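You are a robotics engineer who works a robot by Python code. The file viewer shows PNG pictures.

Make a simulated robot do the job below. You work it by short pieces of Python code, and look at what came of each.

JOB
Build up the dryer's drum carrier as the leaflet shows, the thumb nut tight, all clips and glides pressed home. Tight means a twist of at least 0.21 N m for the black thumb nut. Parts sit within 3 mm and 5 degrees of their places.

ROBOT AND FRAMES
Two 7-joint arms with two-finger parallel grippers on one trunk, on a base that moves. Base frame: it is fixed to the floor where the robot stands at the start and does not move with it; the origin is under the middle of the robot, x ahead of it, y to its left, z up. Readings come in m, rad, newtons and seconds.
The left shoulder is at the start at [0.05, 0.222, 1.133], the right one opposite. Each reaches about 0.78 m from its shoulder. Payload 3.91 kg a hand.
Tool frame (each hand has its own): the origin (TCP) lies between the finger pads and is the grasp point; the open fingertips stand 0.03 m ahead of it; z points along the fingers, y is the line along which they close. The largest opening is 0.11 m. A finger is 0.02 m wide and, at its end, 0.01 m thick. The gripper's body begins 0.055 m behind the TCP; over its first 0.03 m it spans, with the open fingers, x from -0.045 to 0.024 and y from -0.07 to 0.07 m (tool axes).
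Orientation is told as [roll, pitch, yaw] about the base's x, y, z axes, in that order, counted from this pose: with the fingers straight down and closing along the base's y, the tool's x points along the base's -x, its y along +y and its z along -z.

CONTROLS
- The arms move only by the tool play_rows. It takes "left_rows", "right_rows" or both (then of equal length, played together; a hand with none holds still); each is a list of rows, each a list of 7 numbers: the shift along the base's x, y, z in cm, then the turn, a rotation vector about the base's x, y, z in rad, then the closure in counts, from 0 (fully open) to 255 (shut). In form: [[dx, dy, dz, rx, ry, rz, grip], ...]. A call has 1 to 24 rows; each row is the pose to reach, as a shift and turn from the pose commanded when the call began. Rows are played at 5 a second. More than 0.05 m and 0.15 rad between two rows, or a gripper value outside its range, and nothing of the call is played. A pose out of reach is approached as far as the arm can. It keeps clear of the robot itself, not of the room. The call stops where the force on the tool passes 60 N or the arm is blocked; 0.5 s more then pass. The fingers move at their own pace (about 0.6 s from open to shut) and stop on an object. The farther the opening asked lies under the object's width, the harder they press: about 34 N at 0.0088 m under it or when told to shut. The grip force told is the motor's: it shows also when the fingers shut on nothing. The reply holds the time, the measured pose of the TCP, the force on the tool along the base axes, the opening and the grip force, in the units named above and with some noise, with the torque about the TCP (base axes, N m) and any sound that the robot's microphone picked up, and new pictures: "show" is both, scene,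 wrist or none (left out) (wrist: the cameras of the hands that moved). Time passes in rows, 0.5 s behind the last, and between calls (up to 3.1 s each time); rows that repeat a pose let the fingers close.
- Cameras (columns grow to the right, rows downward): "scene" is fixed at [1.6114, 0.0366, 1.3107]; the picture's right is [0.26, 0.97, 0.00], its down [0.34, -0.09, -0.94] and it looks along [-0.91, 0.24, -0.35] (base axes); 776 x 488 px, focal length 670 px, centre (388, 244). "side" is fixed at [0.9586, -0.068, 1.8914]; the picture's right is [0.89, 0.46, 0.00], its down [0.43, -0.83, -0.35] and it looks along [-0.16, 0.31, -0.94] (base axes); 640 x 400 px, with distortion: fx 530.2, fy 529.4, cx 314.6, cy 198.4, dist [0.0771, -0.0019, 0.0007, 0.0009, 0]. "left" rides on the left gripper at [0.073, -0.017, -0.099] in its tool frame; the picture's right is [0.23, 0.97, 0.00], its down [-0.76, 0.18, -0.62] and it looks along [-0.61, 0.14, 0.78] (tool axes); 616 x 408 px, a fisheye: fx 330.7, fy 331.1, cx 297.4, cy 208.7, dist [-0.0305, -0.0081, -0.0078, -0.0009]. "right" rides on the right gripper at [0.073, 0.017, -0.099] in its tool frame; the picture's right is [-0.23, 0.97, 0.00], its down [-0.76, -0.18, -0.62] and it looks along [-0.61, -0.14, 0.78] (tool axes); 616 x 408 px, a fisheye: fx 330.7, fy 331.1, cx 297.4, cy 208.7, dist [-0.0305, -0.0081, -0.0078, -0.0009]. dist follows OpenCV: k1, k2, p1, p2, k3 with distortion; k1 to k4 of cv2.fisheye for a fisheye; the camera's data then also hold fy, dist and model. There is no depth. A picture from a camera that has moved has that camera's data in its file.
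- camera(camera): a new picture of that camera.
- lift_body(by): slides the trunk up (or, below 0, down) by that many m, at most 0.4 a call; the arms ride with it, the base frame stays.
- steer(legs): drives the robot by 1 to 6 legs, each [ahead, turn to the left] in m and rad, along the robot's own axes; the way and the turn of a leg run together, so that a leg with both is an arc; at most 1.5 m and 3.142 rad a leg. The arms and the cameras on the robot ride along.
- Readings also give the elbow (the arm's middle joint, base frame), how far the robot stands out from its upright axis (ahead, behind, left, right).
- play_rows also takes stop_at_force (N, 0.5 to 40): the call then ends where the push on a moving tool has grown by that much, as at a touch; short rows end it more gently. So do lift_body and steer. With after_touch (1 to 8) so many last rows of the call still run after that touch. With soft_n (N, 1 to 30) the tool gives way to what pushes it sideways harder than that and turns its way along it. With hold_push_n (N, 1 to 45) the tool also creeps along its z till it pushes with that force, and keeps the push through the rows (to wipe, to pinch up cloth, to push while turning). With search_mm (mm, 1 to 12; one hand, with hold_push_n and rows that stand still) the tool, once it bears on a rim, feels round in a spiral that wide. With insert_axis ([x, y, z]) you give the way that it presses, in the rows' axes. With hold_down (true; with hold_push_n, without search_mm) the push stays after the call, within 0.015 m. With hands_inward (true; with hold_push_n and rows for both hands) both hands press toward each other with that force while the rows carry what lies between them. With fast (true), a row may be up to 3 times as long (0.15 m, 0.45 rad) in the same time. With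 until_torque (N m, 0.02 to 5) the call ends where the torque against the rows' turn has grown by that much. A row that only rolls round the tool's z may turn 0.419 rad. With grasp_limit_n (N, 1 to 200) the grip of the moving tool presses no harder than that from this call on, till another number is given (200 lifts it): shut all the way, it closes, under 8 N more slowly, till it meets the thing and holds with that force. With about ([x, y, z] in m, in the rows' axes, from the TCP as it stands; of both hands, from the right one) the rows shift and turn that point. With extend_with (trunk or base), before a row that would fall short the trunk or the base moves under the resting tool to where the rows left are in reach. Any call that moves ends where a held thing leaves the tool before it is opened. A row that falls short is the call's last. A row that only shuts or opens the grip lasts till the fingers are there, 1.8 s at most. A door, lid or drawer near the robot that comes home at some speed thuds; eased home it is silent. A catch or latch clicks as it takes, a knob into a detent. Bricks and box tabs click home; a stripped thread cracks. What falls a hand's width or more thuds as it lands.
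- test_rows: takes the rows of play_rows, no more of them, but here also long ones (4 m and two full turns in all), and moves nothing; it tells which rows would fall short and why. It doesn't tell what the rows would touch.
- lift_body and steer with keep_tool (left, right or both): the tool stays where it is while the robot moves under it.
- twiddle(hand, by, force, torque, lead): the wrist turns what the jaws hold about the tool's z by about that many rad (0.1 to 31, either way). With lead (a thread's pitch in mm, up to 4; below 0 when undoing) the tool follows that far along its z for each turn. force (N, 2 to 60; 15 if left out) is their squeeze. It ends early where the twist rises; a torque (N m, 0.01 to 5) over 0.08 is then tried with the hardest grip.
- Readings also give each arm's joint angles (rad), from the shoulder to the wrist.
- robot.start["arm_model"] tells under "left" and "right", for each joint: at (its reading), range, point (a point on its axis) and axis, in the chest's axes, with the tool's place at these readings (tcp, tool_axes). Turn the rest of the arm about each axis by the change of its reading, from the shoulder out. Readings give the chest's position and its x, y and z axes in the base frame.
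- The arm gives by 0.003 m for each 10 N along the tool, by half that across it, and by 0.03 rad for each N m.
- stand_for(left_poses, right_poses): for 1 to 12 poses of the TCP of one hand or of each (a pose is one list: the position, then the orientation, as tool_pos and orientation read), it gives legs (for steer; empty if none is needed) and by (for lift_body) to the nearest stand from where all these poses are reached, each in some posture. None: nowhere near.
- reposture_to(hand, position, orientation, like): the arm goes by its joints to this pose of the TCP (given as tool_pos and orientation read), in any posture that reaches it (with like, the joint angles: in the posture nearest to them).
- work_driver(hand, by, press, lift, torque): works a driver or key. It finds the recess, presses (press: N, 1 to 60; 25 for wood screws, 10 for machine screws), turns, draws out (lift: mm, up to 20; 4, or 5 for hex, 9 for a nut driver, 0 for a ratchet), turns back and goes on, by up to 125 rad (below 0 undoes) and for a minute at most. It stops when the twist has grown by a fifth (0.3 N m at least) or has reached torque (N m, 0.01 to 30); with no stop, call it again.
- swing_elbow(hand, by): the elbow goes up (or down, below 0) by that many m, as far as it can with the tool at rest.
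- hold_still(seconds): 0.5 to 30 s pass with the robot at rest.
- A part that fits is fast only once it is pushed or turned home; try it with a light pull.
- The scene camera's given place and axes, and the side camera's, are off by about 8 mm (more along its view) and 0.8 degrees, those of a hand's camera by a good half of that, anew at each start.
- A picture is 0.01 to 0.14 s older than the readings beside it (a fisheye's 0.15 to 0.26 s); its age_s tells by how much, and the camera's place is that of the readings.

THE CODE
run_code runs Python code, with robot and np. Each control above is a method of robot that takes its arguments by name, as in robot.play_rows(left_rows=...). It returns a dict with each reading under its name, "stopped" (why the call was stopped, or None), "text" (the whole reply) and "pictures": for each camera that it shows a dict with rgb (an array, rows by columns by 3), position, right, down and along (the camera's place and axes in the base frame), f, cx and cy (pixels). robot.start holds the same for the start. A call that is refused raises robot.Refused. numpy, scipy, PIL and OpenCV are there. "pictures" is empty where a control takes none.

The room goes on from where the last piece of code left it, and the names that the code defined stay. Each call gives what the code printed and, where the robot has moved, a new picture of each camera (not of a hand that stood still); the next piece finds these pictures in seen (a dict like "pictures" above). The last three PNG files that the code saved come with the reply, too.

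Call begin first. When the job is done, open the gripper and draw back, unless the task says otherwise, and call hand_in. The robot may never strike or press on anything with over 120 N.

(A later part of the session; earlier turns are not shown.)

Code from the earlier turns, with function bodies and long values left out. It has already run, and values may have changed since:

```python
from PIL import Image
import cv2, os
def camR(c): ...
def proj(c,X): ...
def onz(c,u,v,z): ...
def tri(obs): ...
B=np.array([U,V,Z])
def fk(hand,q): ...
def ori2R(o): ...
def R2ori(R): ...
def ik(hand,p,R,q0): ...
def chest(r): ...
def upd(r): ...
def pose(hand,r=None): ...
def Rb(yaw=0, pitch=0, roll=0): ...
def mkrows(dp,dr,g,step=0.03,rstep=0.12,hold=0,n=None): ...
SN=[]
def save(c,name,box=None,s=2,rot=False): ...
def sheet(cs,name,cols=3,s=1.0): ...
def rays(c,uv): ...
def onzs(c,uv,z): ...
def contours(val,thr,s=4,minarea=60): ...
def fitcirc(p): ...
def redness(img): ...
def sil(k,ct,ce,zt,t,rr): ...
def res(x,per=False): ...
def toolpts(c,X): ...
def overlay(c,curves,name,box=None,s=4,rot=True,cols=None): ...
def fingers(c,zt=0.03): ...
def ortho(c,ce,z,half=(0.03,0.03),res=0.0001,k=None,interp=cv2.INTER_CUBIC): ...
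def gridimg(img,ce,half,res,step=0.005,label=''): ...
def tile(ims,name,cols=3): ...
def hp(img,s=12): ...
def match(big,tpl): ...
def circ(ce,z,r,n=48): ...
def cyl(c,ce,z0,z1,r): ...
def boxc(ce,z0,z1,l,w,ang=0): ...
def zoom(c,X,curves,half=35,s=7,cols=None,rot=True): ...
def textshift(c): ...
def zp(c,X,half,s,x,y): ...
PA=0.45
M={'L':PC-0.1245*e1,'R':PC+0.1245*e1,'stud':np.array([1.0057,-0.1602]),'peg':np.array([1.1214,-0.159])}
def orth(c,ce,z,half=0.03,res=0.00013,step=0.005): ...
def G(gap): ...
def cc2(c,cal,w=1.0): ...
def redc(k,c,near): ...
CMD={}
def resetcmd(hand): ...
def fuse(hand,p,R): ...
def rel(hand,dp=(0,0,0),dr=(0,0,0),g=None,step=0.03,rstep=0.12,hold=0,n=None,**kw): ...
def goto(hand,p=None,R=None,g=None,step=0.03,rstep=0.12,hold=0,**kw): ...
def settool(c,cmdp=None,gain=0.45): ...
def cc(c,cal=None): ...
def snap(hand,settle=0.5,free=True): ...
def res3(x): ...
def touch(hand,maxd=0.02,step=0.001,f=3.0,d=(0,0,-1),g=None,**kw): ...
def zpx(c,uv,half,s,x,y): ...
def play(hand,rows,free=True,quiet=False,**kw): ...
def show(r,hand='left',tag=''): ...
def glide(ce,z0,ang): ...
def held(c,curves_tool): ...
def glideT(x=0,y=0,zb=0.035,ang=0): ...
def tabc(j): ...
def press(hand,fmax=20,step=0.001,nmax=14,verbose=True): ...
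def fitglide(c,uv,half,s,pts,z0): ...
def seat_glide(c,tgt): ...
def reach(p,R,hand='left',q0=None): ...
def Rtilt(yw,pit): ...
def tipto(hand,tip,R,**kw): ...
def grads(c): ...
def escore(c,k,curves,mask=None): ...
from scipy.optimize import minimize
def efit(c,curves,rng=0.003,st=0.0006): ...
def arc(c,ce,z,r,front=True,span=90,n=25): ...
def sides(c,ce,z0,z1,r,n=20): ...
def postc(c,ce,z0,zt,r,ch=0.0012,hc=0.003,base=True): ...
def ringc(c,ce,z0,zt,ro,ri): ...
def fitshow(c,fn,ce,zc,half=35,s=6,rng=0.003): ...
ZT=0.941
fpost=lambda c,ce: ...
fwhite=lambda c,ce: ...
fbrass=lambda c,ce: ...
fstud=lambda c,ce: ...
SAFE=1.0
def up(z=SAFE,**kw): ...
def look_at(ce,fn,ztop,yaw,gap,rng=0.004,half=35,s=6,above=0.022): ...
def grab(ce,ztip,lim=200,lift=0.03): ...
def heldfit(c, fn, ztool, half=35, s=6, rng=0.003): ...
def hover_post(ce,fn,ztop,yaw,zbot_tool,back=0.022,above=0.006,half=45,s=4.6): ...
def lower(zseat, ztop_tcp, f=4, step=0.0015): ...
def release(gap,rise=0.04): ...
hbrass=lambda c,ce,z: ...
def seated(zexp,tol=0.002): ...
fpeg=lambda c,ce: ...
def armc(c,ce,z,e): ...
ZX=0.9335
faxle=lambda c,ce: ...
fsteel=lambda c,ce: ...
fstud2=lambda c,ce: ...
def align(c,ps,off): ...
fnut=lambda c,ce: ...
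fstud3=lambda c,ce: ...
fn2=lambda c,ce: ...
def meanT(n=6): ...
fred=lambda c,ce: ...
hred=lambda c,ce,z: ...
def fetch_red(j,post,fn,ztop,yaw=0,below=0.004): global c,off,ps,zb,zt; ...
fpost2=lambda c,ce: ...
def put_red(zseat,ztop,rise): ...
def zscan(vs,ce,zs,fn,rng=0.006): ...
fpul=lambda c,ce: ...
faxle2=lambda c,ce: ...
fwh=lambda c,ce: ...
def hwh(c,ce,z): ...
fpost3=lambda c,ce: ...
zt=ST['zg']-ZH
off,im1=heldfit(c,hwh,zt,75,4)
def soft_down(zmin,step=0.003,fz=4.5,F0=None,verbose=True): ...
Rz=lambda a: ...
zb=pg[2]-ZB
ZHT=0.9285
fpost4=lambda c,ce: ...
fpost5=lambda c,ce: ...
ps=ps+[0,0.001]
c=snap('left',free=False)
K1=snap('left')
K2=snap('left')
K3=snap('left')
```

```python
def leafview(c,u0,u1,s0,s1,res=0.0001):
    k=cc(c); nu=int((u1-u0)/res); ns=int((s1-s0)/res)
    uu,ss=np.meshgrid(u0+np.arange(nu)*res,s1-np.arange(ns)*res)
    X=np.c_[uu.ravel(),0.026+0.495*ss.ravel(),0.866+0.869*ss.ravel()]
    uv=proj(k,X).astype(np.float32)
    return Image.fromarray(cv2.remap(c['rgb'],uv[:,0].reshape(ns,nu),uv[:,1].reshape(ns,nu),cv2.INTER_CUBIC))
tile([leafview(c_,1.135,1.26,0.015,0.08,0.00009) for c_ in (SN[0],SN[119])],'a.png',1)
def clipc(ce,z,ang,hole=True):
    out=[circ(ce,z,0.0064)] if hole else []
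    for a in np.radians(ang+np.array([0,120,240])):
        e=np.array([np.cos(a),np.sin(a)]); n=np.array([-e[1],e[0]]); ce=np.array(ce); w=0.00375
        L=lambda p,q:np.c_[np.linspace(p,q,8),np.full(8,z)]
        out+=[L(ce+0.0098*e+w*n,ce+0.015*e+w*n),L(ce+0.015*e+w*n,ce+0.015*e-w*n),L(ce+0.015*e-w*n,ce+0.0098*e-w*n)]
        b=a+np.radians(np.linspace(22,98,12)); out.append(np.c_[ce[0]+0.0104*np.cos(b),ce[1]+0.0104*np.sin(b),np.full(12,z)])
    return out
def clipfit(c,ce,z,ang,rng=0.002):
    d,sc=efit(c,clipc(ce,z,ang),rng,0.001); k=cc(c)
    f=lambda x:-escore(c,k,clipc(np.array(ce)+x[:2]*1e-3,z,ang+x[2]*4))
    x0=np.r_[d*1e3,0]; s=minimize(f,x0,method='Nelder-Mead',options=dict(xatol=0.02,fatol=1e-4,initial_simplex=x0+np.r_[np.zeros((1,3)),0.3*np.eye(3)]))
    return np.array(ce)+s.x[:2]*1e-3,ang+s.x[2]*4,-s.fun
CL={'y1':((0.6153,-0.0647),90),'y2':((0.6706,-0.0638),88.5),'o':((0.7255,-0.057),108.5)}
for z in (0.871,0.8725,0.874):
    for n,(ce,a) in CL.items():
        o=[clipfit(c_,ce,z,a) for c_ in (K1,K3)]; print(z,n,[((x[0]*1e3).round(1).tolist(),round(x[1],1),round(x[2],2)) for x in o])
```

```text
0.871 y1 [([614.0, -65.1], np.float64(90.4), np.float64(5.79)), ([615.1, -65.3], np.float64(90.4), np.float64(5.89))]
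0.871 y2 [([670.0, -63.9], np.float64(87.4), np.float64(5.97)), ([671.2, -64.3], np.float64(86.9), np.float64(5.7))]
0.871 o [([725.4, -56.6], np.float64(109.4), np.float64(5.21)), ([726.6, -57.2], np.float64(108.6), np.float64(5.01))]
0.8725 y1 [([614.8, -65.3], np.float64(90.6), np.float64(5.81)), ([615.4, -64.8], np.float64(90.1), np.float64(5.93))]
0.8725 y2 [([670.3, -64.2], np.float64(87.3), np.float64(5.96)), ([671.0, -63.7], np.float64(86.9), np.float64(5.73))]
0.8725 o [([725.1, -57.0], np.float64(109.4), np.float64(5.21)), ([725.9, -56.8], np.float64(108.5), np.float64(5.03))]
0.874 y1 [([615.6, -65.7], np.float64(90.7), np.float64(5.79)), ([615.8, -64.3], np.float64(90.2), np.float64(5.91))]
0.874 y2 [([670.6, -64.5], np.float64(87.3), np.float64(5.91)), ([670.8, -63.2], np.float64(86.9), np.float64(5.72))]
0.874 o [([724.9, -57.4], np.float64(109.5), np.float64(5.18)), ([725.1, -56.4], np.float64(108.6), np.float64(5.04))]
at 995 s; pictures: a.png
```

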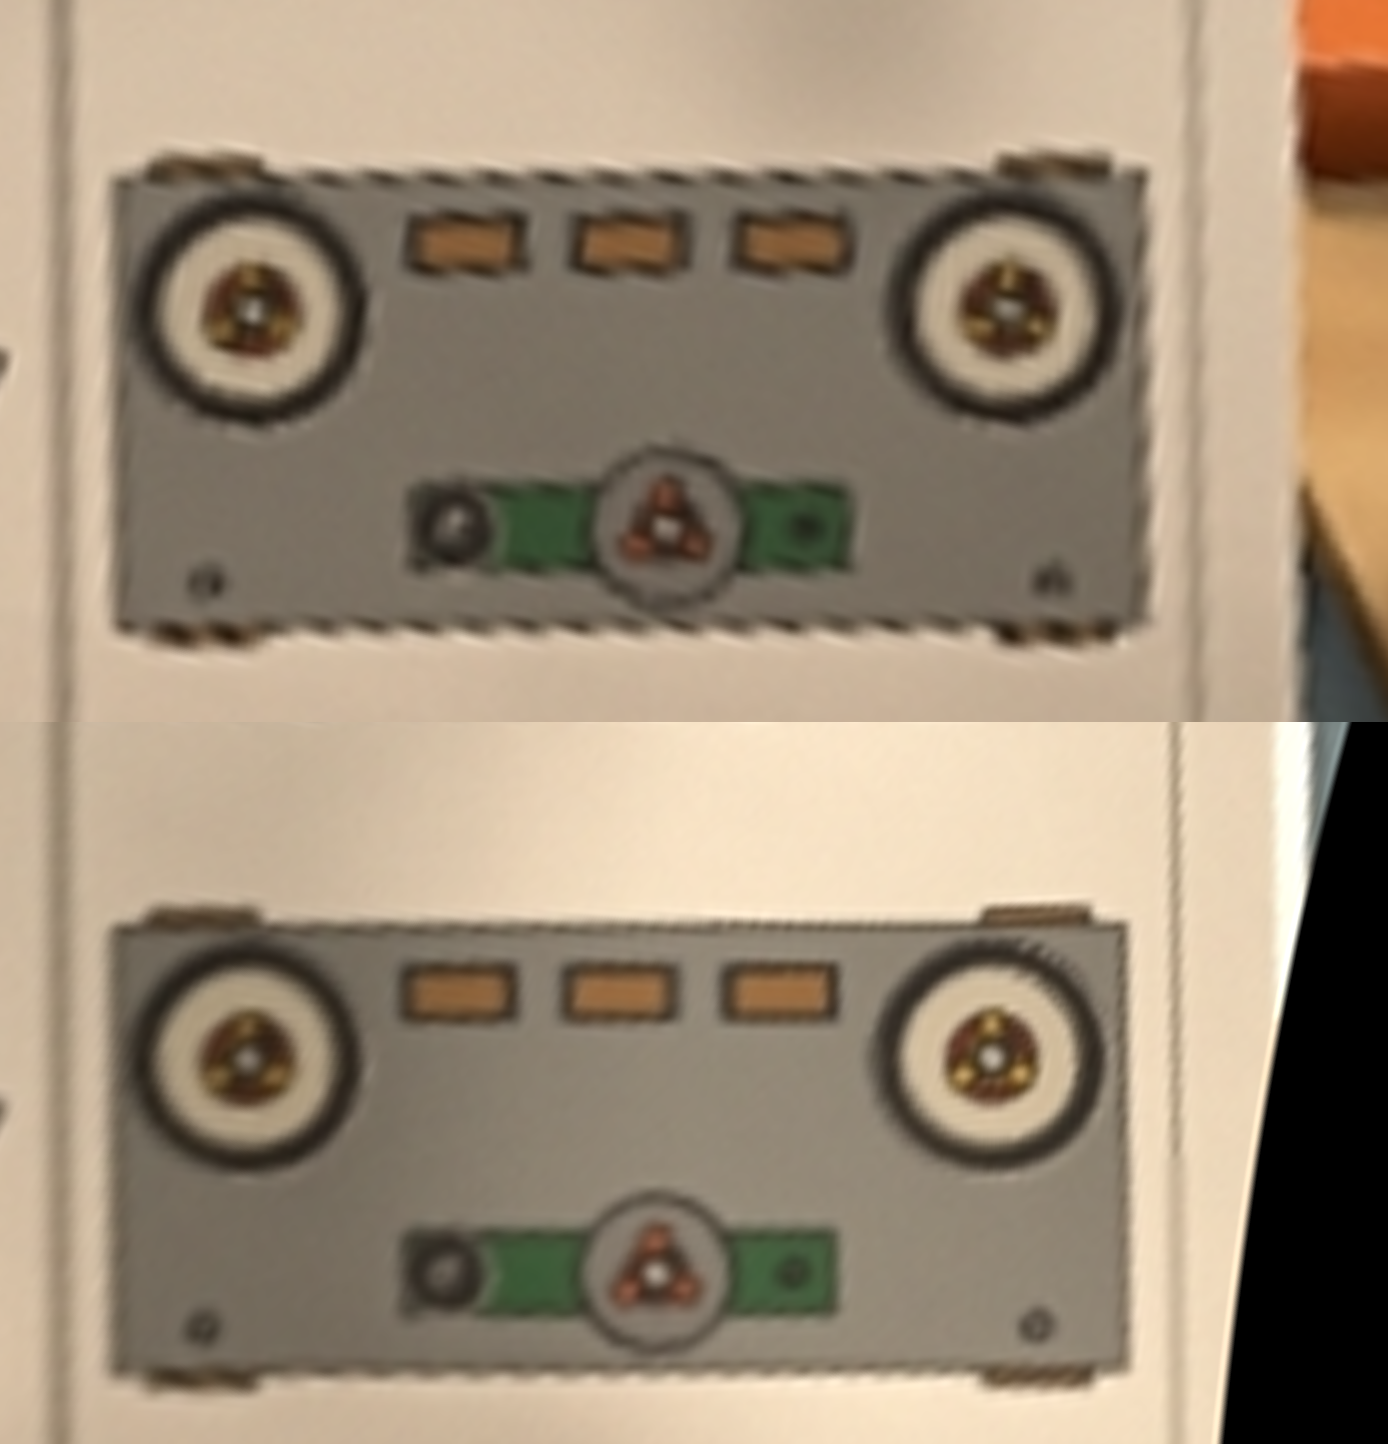

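```python
ZC=0.8726
def fetch_clip(name,post,fn,ztop):
    global c,ps,off,zt,zb,angerr
    ce,a=CL[name]; a={'y1':90.3,'y2':87.1,'o':109}[name]
    e=np.array([np.cos(np.radians(a)),np.sin(np.radians(a))])
    up(); goto('left',[*(ce+0.0023*e),SAFE],Rb(a),g=G(0.036),quiet=True)
    goto('left',[*(ce+0.0023*e),0.922],step=0.02,quiet=True)
    c=snap('left'); ce2,a2,sc=clipfit(c,ce,ZC,a); print(ce2,a2,sc); im0=zoom(c,[*ce2,ZC],clipc(ce2,ZC,a2),42,5)
    g=ce2+0.0023*e-c['tp'][:2]+c['cmd'][:2]
    goto('left',[*g,0.904],Rb(a2),step=0.006,quiet=True)
    r=touch('left',0.012,step=0.0006,f=3)
    rel('left',(0,0,0.0008),n=2,free=False,quiet=True)
    rel('left',g=255,hold=5,grasp_limit_n=200)
    rel('left',(0,0,0.012),step=0.004,quiet=True); rel('left',(0,0,0.03),step=0.015)
    zb=0.0308; zt=zb-0.0068
    c,ps,im2=hover_post(post,fn,ztop,90+PA,zb,back=0.028,half=42,s=5)
    X=toolpts(c,[0,0.0023,zt])[0]
    ce3,a3,sc=clipfit(c,X[:2],X[2],90+PA); off=c['tR'].T@(np.r_[ce3,X[2]]-c['tp']); angerr=a3-90-PA
    print('held',(off*1e3).round(2),'angle err',angerr,sc)
    im1=zoom(c,[*ce3,X[2]],clipc(ce3,X[2],a3),42,5)
    tile([im0,im1,im2],'a.png',3)
faxle3=lambda c,ce:[circ(ce,ZX,0.0048),arc(c,ce,ZX-0.003,0.006)]+sides(c,ce,0.92,ZX-0.003,0.006)
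AX=np.array([1.0765,-0.1602])
fetch_clip('o',AX,faxle3,ZX)
```

```text
[ 0.7257 -0.0571] 108.6766681326102 4.796163935814985
 left p [725.6 -54.7 895.3] yaw 108.85 lean [-0.04 -0.07] F [-0.2  0.2  0.8] T [-0.02  0.02  0.02] gap 35.6 gf 0.0 STOP stopped in row 19 (left hand): the force on the tool changed by as much as was asked; the commanded pose now lies on the row's line, as far along as the tool go 
 left p [725.6 -54.7 895.6] yaw 108.85 lean [-0.04 -0.07] F [ 0.1  0.2 -0. ] T [-0.   -0.01  0.01] gap 25.0 gf 33.6  
 left p [725.6 -55.3 939.3] yaw 108.85 lean [-0.04 -0.07] F [-0.2 -0.   0.3] T [-0.03  0.02  0.04] gap 25.0 gf 34.4  
#132 [1076.3 -160.3] shift [-0.2 -0.1] score 4.42
held [-0.47  2.53 24.  ] angle err -0.1624863938540358 4.829876909455017
at 1015 s; pictures: scene, left, side, a.png
```

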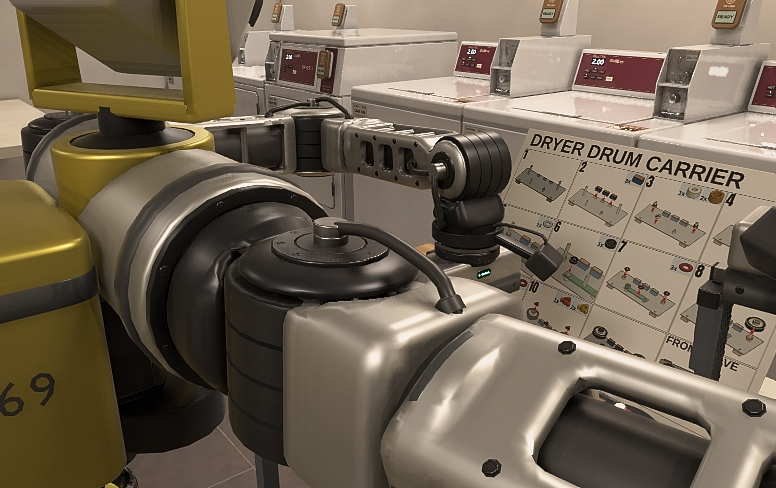

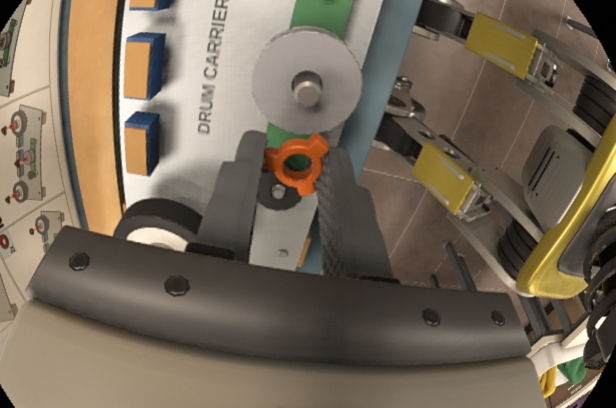

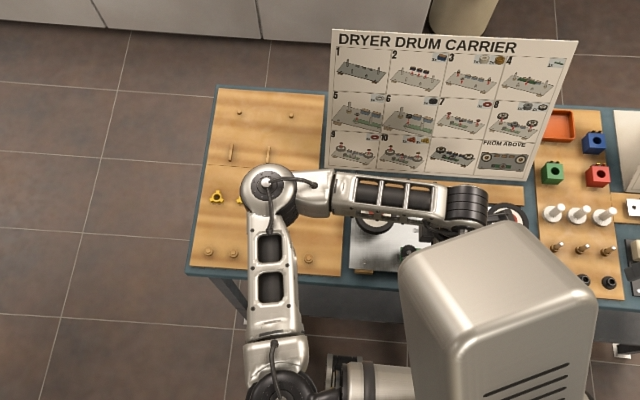

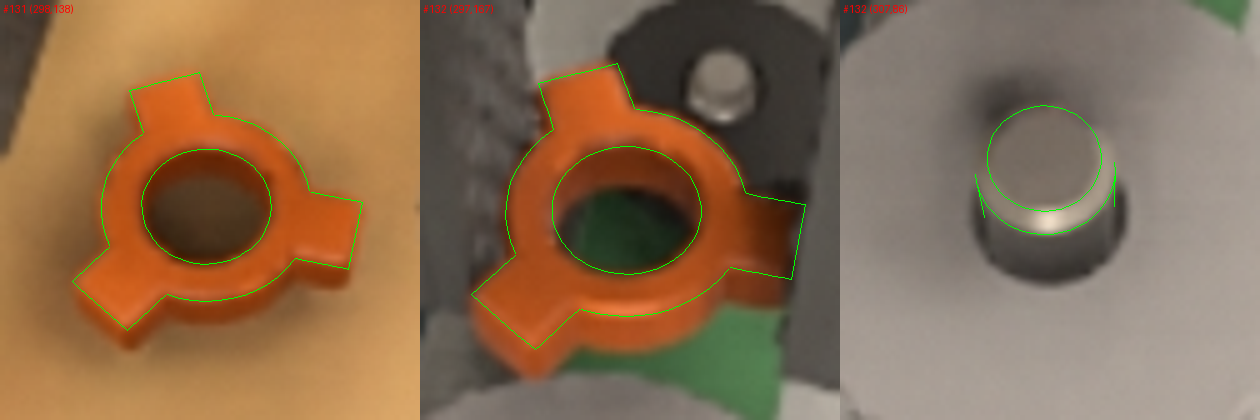

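```python
align(c,ps,off)
rel('left',(0,0,-0.004),n=2,quiet=True)
print('top at',ZX+zb,'pulley at',0.9175+zb)
F=soft_down(0.9175+zb-0.008,step=0.001,fz=10)
c=snap('left',free=False); zoom(c,toolpts(c,[0,0,0.025]),[],50,6).save('a.png'); print(c['meas'])
```

```text
top at 0.9643 pulley at 0.9483
  cmd [1077.  -158.1  964.9] z 964.7 [ 0.5  0.  -0.1] 
  cmd [1077.  -158.1  963.9] z 963.5 [ 0.   0.1 -0.1] 
  cmd [1077.  -158.1  962.9] z 962.7 [-0.1  0.2  0.3] 
  cmd [1077.  -158.1  961.9] z 961.5 [-0.1  0.6 -0.3] 
  cmd [1077.  -158.1  960.9] z 961.5 [ 0.   0.4 -0.3] 
  cmd [1077.  -158.1  959.9] z 961.3 [-0.1 -0.  -0.1] 
  cmd [1077.  -158.1  958.9] z 959.3 [-0.3 -0.   0.2] 
  cmd [1077.  -158.1  957.9] z 959.5 [-0.4  0.6  0.1] 
  cmd [1077.  -158.1  956.9] z 957.3 [ 0.1 -0.3 -0.1] 
  cmd [1077.  -158.1  955.9] z 955.4 [ 0.1  0.3 -0.1] 
  cmd [1077.  -158.1  954.9] z 954.6 [ 0.   0.1 -0.1] 
  cmd [1077.  -158.1  953.9] z 954.3 [ 0.  -0.1  0. ] 
  cmd [1077.  -158.1  952.9] z 952.3 [ 0.1 -0.2 -0.3] 
  cmd [1077.  -158.1  951.9] z 951.9 [ 0.2  0.  -0.1] 
  cmd [1077.  -158.1  950.9] z 950.9 [-0.1  0.3  0. ] 
  cmd [1077.  -158.1  949.9] z 950.5 [-0.1  0.2  1.4] 
  cmd [1077.  -158.1  948.9] z 950.5 [-0.4 -0.3  4.4] 
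  cmd [1077.  -158.1  947.9] z 950.5 [-0.5  0.8  6.4] 
  cmd [1077.  -158.   946.9] z 950.5 [-0.9  0.1  7. ] 
  cmd [1076.8 -158.   945.9] z 950.5 [-1.4 -0.3  9.4] 
  cmd [1076.5 -158.   944.9] z 950.5 [-0.7 -0.7 12.6] snap
[ 1.0766 -0.1577  0.9502]
at 1037 s; pictures: scene, left, side, a.png
```

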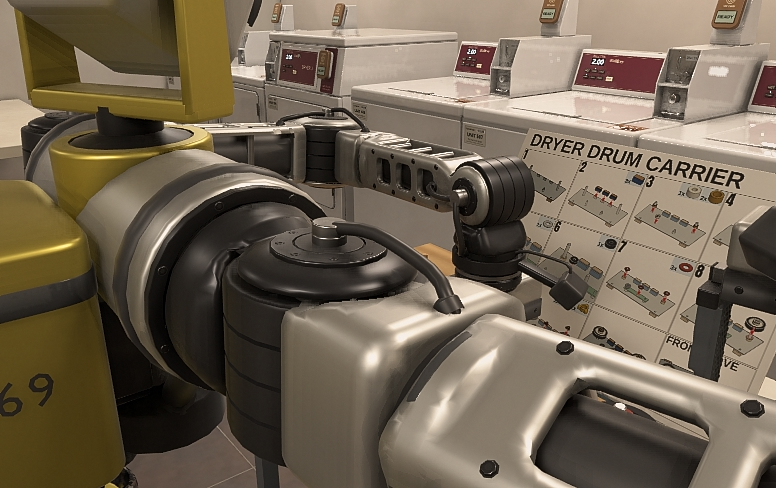

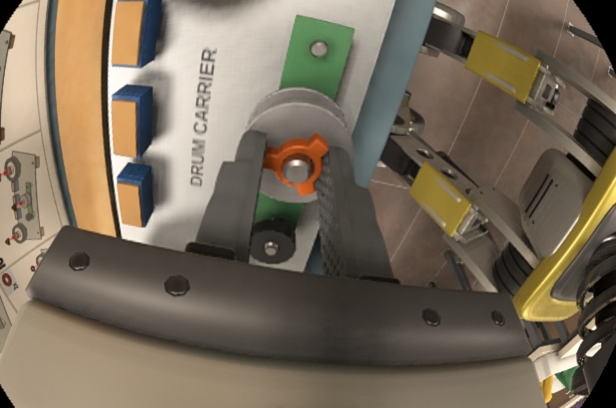

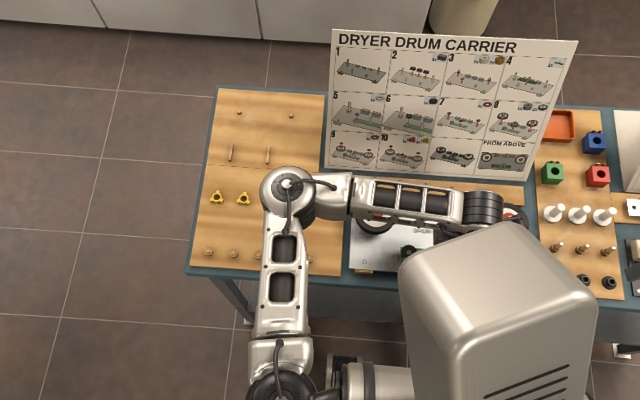

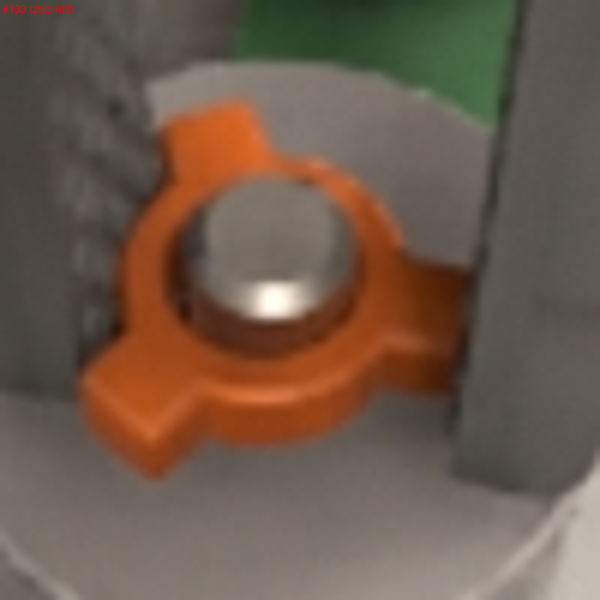

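```python
def finish_clip():
    press('left',18,step=0.0015,nmax=5)
    for i in range(16):
        r=rel('left',(0,0,0.0015 if i<4 else 0.001),hold=2,free=False,quiet=True); F=B@np.array(r['left_mean force'])
        if i>2: print('  up: cmdz %.1f z %.1f'%(CMD['left']['p'][2]*1e3,pose('left')[0][2]*1e3),F.round(1),r.get('heard',''))
        if F[2]<-1.8 or CMD['left']['p'][2]>zc_+0.003: break
    held_=F[2]<-1.8
    rel('left',(0,0,-0.001),n=2,free=False,quiet=True)
    if held_: release(0.036,0.03); resetcmd('left')
    return held_
zc_=0.9503
ok=finish_clip(); print('fast',ok)
if ok:
    c=snap('left'); zoom(c,[*AX,0.925],clipc(AX,0.9263,90+PA,False),50,6).save('b.png')
    fpost6=lambda c,ce:[circ(ce,ZT,0.0048),arc(c,ce,ZT-0.003,0.006)]+sides(c,ce,0.932,ZT-0.003,0.006)
    M['L']=np.array([0.9397,-0.0887]); M['R']=np.array([1.1897,-0.087])
    fetch_clip('y2',M['L'],fpost6,ZT)
```

```text
cmdz 943.4 z 950.5 F [-2.2 -0.6 16. ]  gap 0.025
  cmdz 941.9 z 950.5 F [-0.9 -1.6 18.2]  gap 0.025
  up: cmdz 947.9 z 950.5 [-0.6  0.1  6.8] 
  up: cmdz 948.9 z 951.1 [-0.5  0.6  4.9] 
  up: cmdz 949.9 z 951.3 [-0.5  0.6  2.7] 
  up: cmdz 950.9 z 951.3 [0.3 0.4 0.1] 
  up: cmdz 951.9 z 951.3 [ 0.1  0.3 -0.4] 
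  up: cmdz 952.9 z 951.4 [ 2.2  1.8 -3. ] 
fast True
[ 0.6706 -0.0644] 86.77805251525055 5.289206428242463
 left p [670.2 -60.8 896.5] yaw 86.67 lean [-0.27  0.25] F [-0.2 -0.   0.2] T [0.   0.   0.01] gap 35.8 gf 0.2 STOP stopped in row 19 (left hand): the force on the tool changed by as much as was asked; the commanded pose now lies on the row's line, as far along as the tool go 
 left p [670.2 -60.8 896.8] yaw 86.67 lean [-0.27  0.25] F [ 0.1 -0.  -0.1] T [-0.04  0.01 -0.04] gap 24.8 gf 34.2  
 left p [670.5 -61.6 938.8] yaw 86.67 lean [-0.27  0.25] F [-0.4 -1.  -0.6] T [ 0.02  0.01 -0.03] gap 24.8 gf 33.5  
#136 [938.9 -88.8] shift [-0.8 -0.1] score 5.14
held [-0.7   2.63 24.  ] angle err 2.831068712794149e-15 4.318478450862767
at 1067 s; pictures: scene, left, side, b.png, a.png
```

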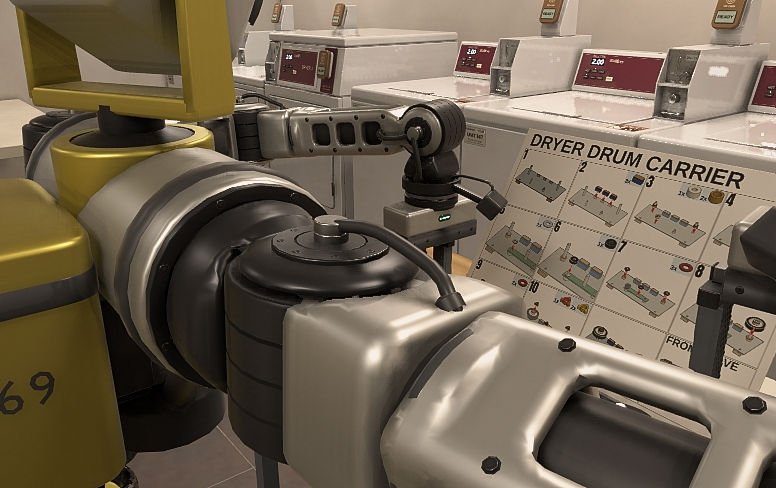

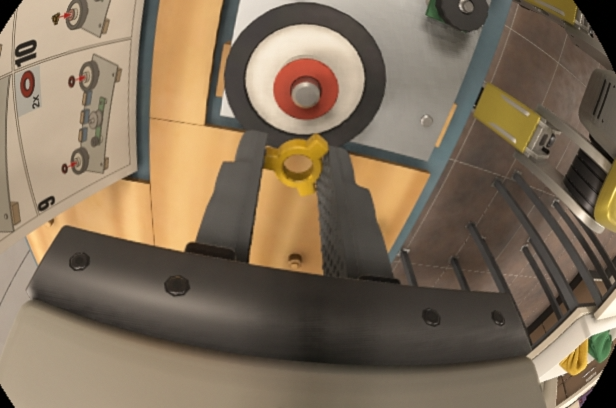

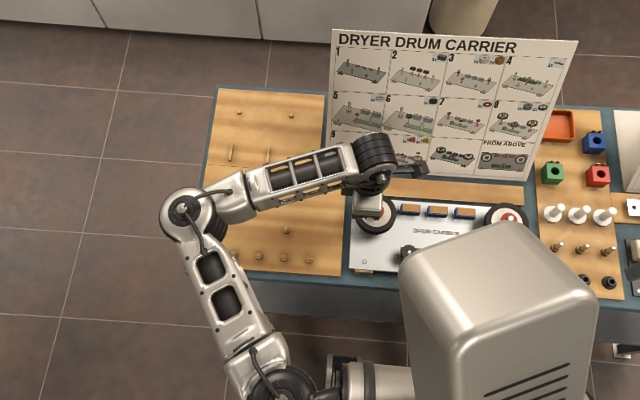

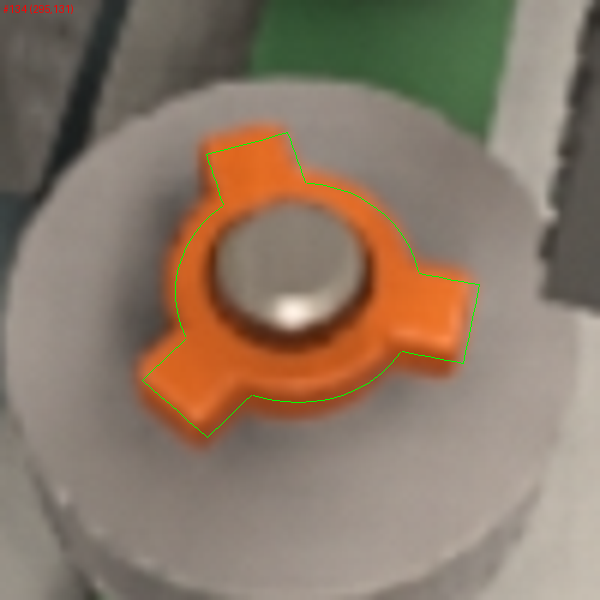

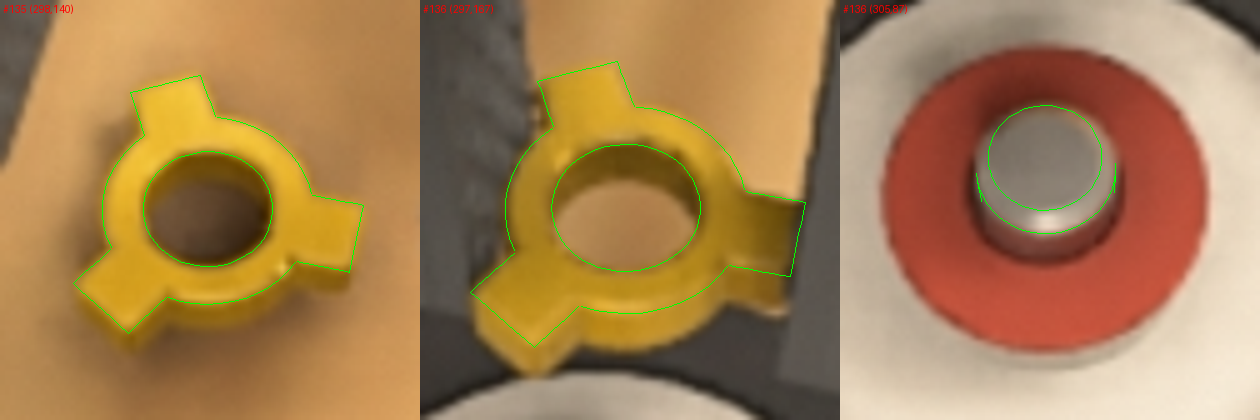

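```python
align(c,ps,off)
rel('left',(0,0,-0.004),n=2,quiet=True)
print('top at',ZT+zb,'washer at',0.930+zb)
F=soft_down(0.930+zb-0.009,step=0.001,fz=14)
c=snap('left',free=False); zoom(c,toolpts(c,[0,0,0.025]),[],50,6).save('a.png'); print(c['meas'])
```

```text
top at 0.9718 washer at 0.9608000000000001
  cmd [939.6 -86.  972.6] z 972.2 [-0.1 -0.5  0.1] 
  cmd [939.6 -86.  971.6] z 971.4 [ 0.2 -0.1  0. ] 
  cmd [939.6 -86.  970.6] z 971.0 [ 0.   0.7 -0.3] 
  cmd [939.6 -86.  969.6] z 969.1 [-0.2  0.2  0.1] 
  cmd [939.6 -86.  968.6] z 968.9 [ 0.1 -0.3  0.5] 
  cmd [939.6 -86.  967.6] z 967.6 [ 0.5 -0.5 -0. ] 
  cmd [939.6 -86.  966.6] z 965.1 [-0.  -0.1 -0.2] 
  cmd [939.6 -86.  965.6] z 965.0 [ 0.4 -0.   0.1] 
  cmd [939.6 -86.  964.6] z 964.0 [0.1 0.2 0.2] 
  cmd [939.6 -86.  963.6] z 964.1 [ 0.1  0.  -0.2] 
  cmd [939.6 -86.  962.6] z 964.1 [ 0.1 -0.2 -0.3] 
  cmd [939.6 -86.  961.6] z 962.4 [ 0.4 -0.1  1. ] 
  cmd [939.6 -86.  960.6] z 962.4 [0.2 0.2 2.4] 
  cmd [939.6 -86.  959.6] z 962.8 [-0.1 -0.7  5.4] snap
  cmd [939.6 -86.1 958.6] z 962.8 [-1.1 -0.3  8.5] 
  cmd [939.4 -86.1 957.6] z 962.8 [ 0.6 -2.  10.3] 
  cmd [939.4 -86.6 956.6] z 962.8 [ 1.3  0.1 12.4] 
  cmd [939.6 -86.6 955.6] z 962.8 [-1.8 -0.7 15. ] 
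[ 0.9402 -0.0863  0.9617]
at 1085 s; pictures: scene, left, side, a.png
```

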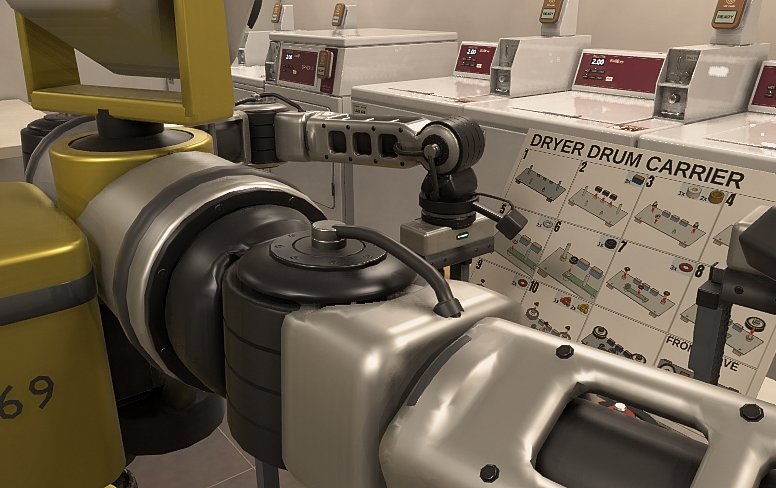

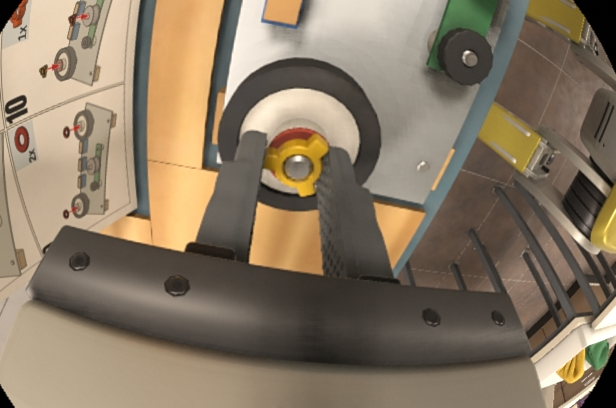

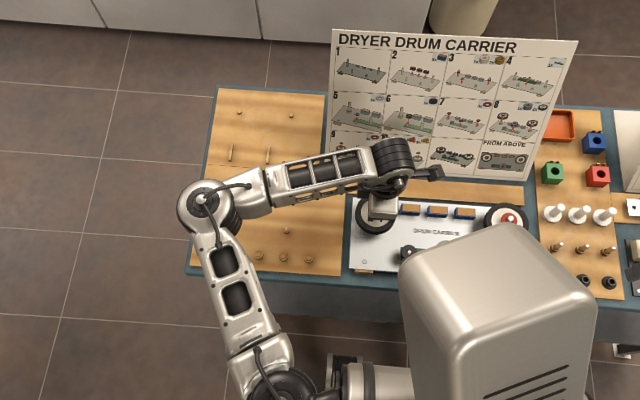

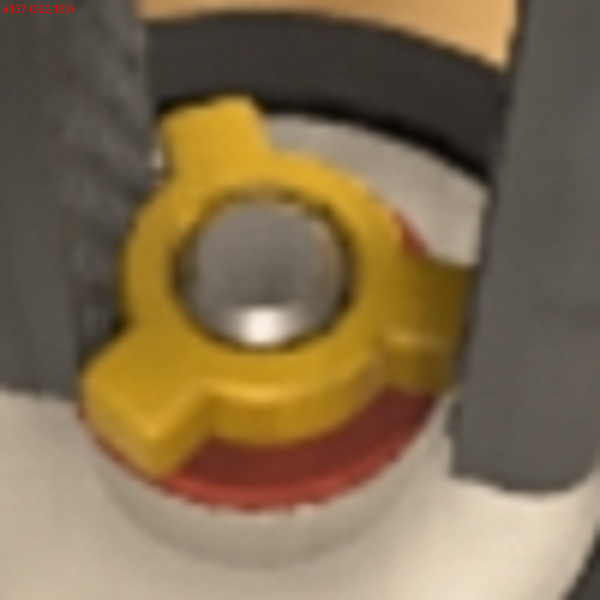

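```python
zc_=0.962
ok=finish_clip(); print('fast',ok)
if ok:
    fetch_clip('y1',M['R'],fpost6,ZT)
```

```text
cmdz 954.1 z 962.8 F [-2.2 -1.  16.6]  gap 0.0248
  cmdz 952.6 z 962.8 F [-2.7 -1.3 20.5]  gap 0.0248
  up: cmdz 958.6 z 962.8 [-0.9 -0.4  8.6] 
  up: cmdz 959.6 z 962.9 [0.9 1.7 6.1] 
  up: cmdz 960.6 z 963.0 [-0.5 -0.7  4.6] 
  up: cmdz 961.6 z 963.0 [-0.1  0.3  2.3] 
  up: cmdz 962.6 z 963.0 [-0.4  0.6  0.5] 
  up: cmdz 963.6 z 963.0 [-0.2 -0.1  0.1] 
  up: cmdz 964.6 z 963.0 [ 0.1  0.3 -2.4] 
fast True
[ 0.6145 -0.0652] 89.62442265673673 5.302643523025344
 left p [616.3 -62.9 897.7] yaw 89.42 lean [ 0.06 -0.06] F [-0.3  0.   0. ] T [-0.01 -0.03 -0.03] gap 36.0 gf 0.0 STOP stopped in row 19 (left hand): the force on the tool changed by as much as was asked; the commanded pose now lies on the row's line, as far along as the tool go 
 left p [614.7 -63.  897.5] yaw 89.42 lean [ 0.06 -0.06] F [ 0.  -0.3  0. ] T [ 0.    0.01 -0.01] gap 24.6 gf 34.2  
 left p [615.4 -63.5 938.2] yaw 89.42 lean [ 0.06 -0.06] F [-0.3  0.6 -0.7] T [-0.04 -0.02 -0.02] gap 24.6 gf 33.9  
#139 [1189.3  -87.4] shift [-0.4 -0.4] score 5.04
held [-0.39  2.57 24.  ] angle err 0.4364923496138317 4.810658462085765
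at 1117 s; pictures: scene, left, side, a.png
```

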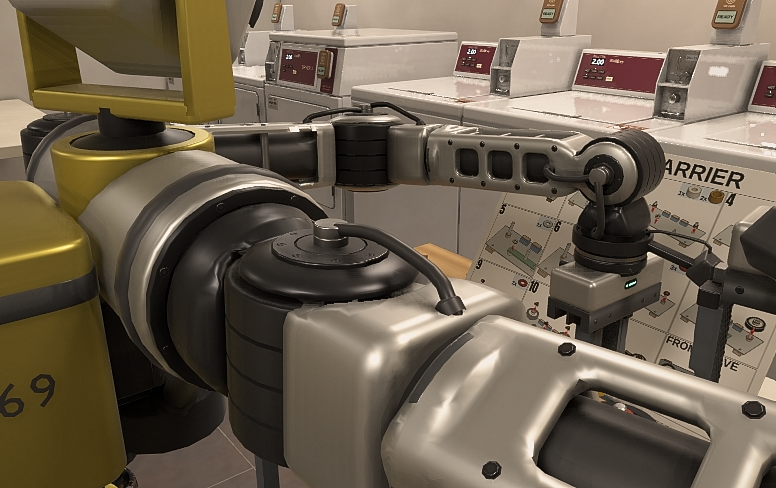

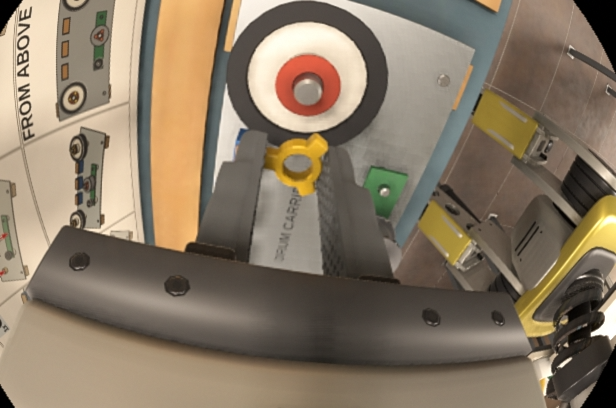

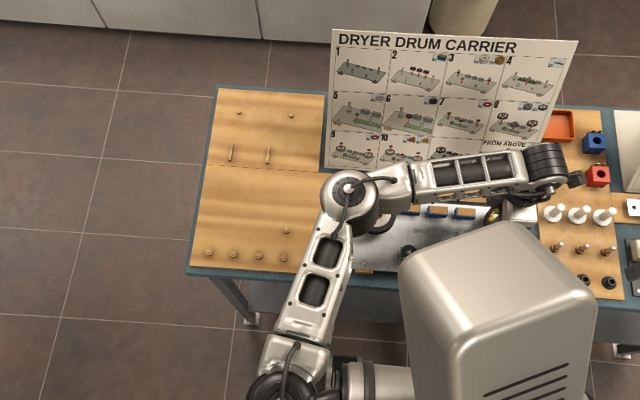

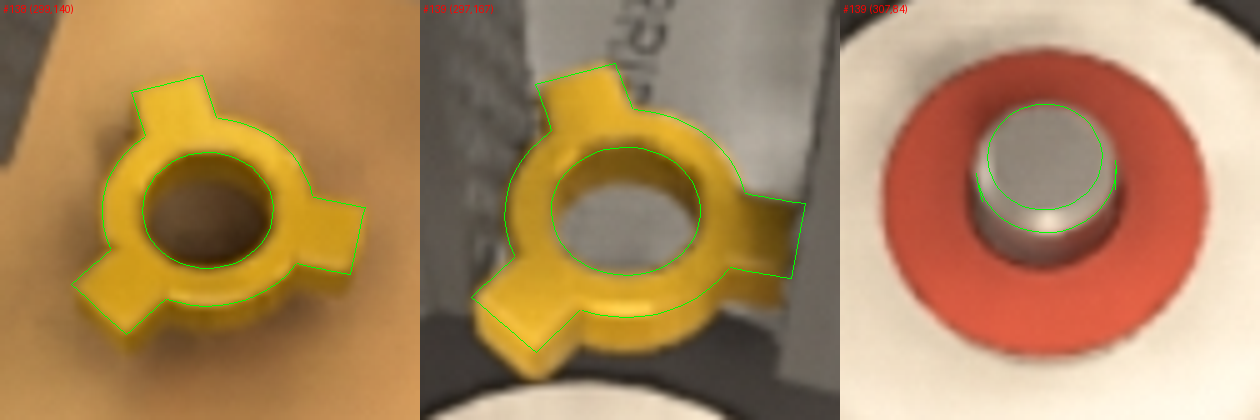

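```python
align(c,ps,off)
rel('left',(0,0,-0.004),n=2,quiet=True)
F=soft_down(0.930+zb-0.009,step=0.001,fz=14)
c=snap('left',free=False); zoom(c,toolpts(c,[0,0,0.025]),[],50,6).save('a.png'); print(c['meas'])
```

```text
cmd [1190.5  -84.7  972.4] z 971.4 [-0.5  0.1 -0.2] 
  cmd [1190.5  -84.7  971.4] z 970.0 [ 0.1  0.2 -0.2] 
  cmd [1190.5  -84.7  970.4] z 970.1 [ 0.6 -0.2 -0.5] 
  cmd [1190.5  -84.7  969.4] z 970.3 [ 0.2 -0.2  0.1] 
  cmd [1190.5  -84.7  968.4] z 969.0 [ 0.1  0.1 -0.2] 
  cmd [1190.5  -84.7  967.4] z 967.6 [ 0.1 -0.  -0.3] 
  cmd [1190.5  -84.7  966.4] z 966.7 [0.1 0.1 0.2] 
  cmd [1190.5  -84.7  965.4] z 965.5 [-0.1  0.1  0.1] 
  cmd [1190.5  -84.7  964.4] z 964.5 [ 0.2  0.4 -0.4] 
  cmd [1190.5  -84.7  963.4] z 963.3 [ 0.2 -0.2 -0.2] 
  cmd [1190.5  -84.7  962.4] z 962.8 [-0.1  0.9  2.6] snap
  cmd [1190.5  -84.5  961.4] z 962.8 [-0.2  0.3  4.9] 
  cmd [1190.5  -84.5  960.4] z 962.8 [-0.3  0.2  6.4] 
  cmd [1190.5  -84.5  959.4] z 962.8 [-0.9  0.3  8.7] 
  cmd [1190.3  -84.5  958.4] z 962.8 [-1.  -0.  10.6] 
  cmd [1190.1  -84.5  957.4] z 962.8 [-0.7  0.5 12.7] 
  cmd [1190.   -84.5  956.4] z 962.8 [-1.2  0.3 14.6] 
[ 1.1899 -0.085   0.9626]
at 1134 s; pictures: scene, left, side, a.png
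```

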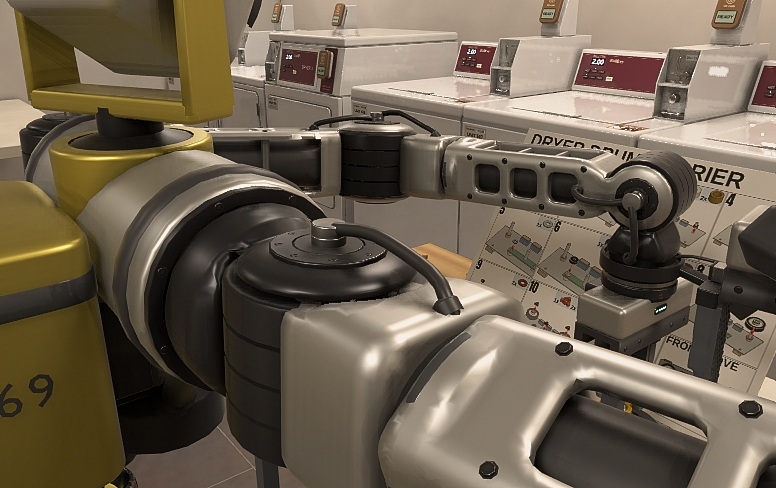

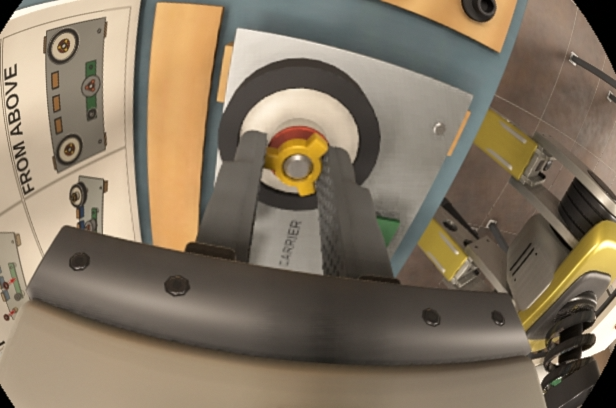

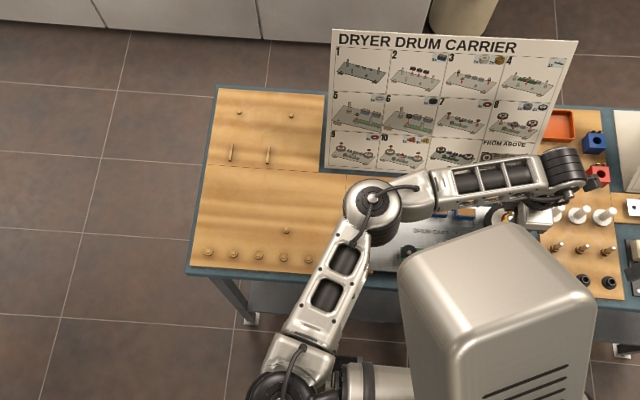

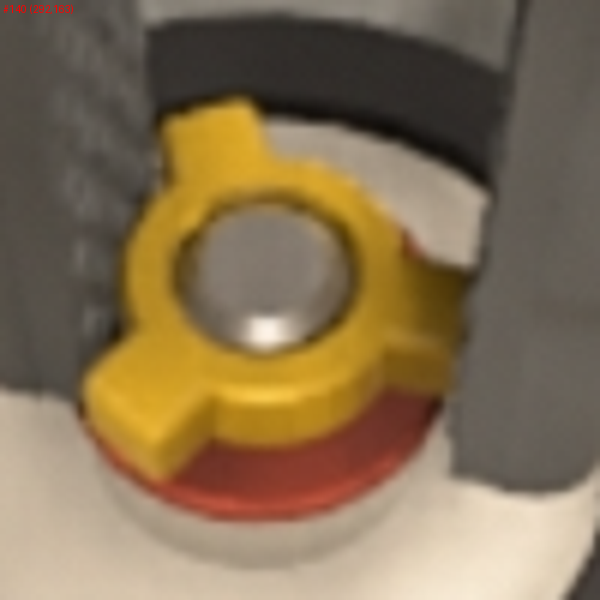

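```python
zc_=0.9628
ok=finish_clip(); print('fast',ok)
if ok:
    up(1.03); goto('left',[1.065,-0.05,1.05],Rb(0),g=0,quiet=True); E1=snap('left')
    goto('left',[1.0,-0.13,1.02],Rb(0,10),quiet=True); E2=snap('left')
    goto('left',[0.72,-0.15,1.06],Rb(0),quiet=True)
    Image.fromarray(ortho(E1,(1.065,-0.115),0.915,(0.19,0.1),0.00027)).save('a.png')
    save(E2,'b.png',(60,20,480,260),3.5,True)
```

```text
cmdz 954.9 z 962.8 F [-1.6  0.8 18.9]  gap 0.0246
  up: cmdz 960.9 z 962.8 [-0.5 -0.2  6. ] 
  up: cmdz 961.9 z 962.8 [-0.1 -0.   3.3] 
  up: cmdz 962.9 z 962.8 [-0.1 -0.2  2.8] 
  up: cmdz 963.9 z 962.8 [-0.1  0.2  0.1] 
  up: cmdz 964.9 z 962.8 [-0.6  0.2 -2.8] 
fast True
at 1152 s; pictures: scene, left, side, a.png, b.png
```

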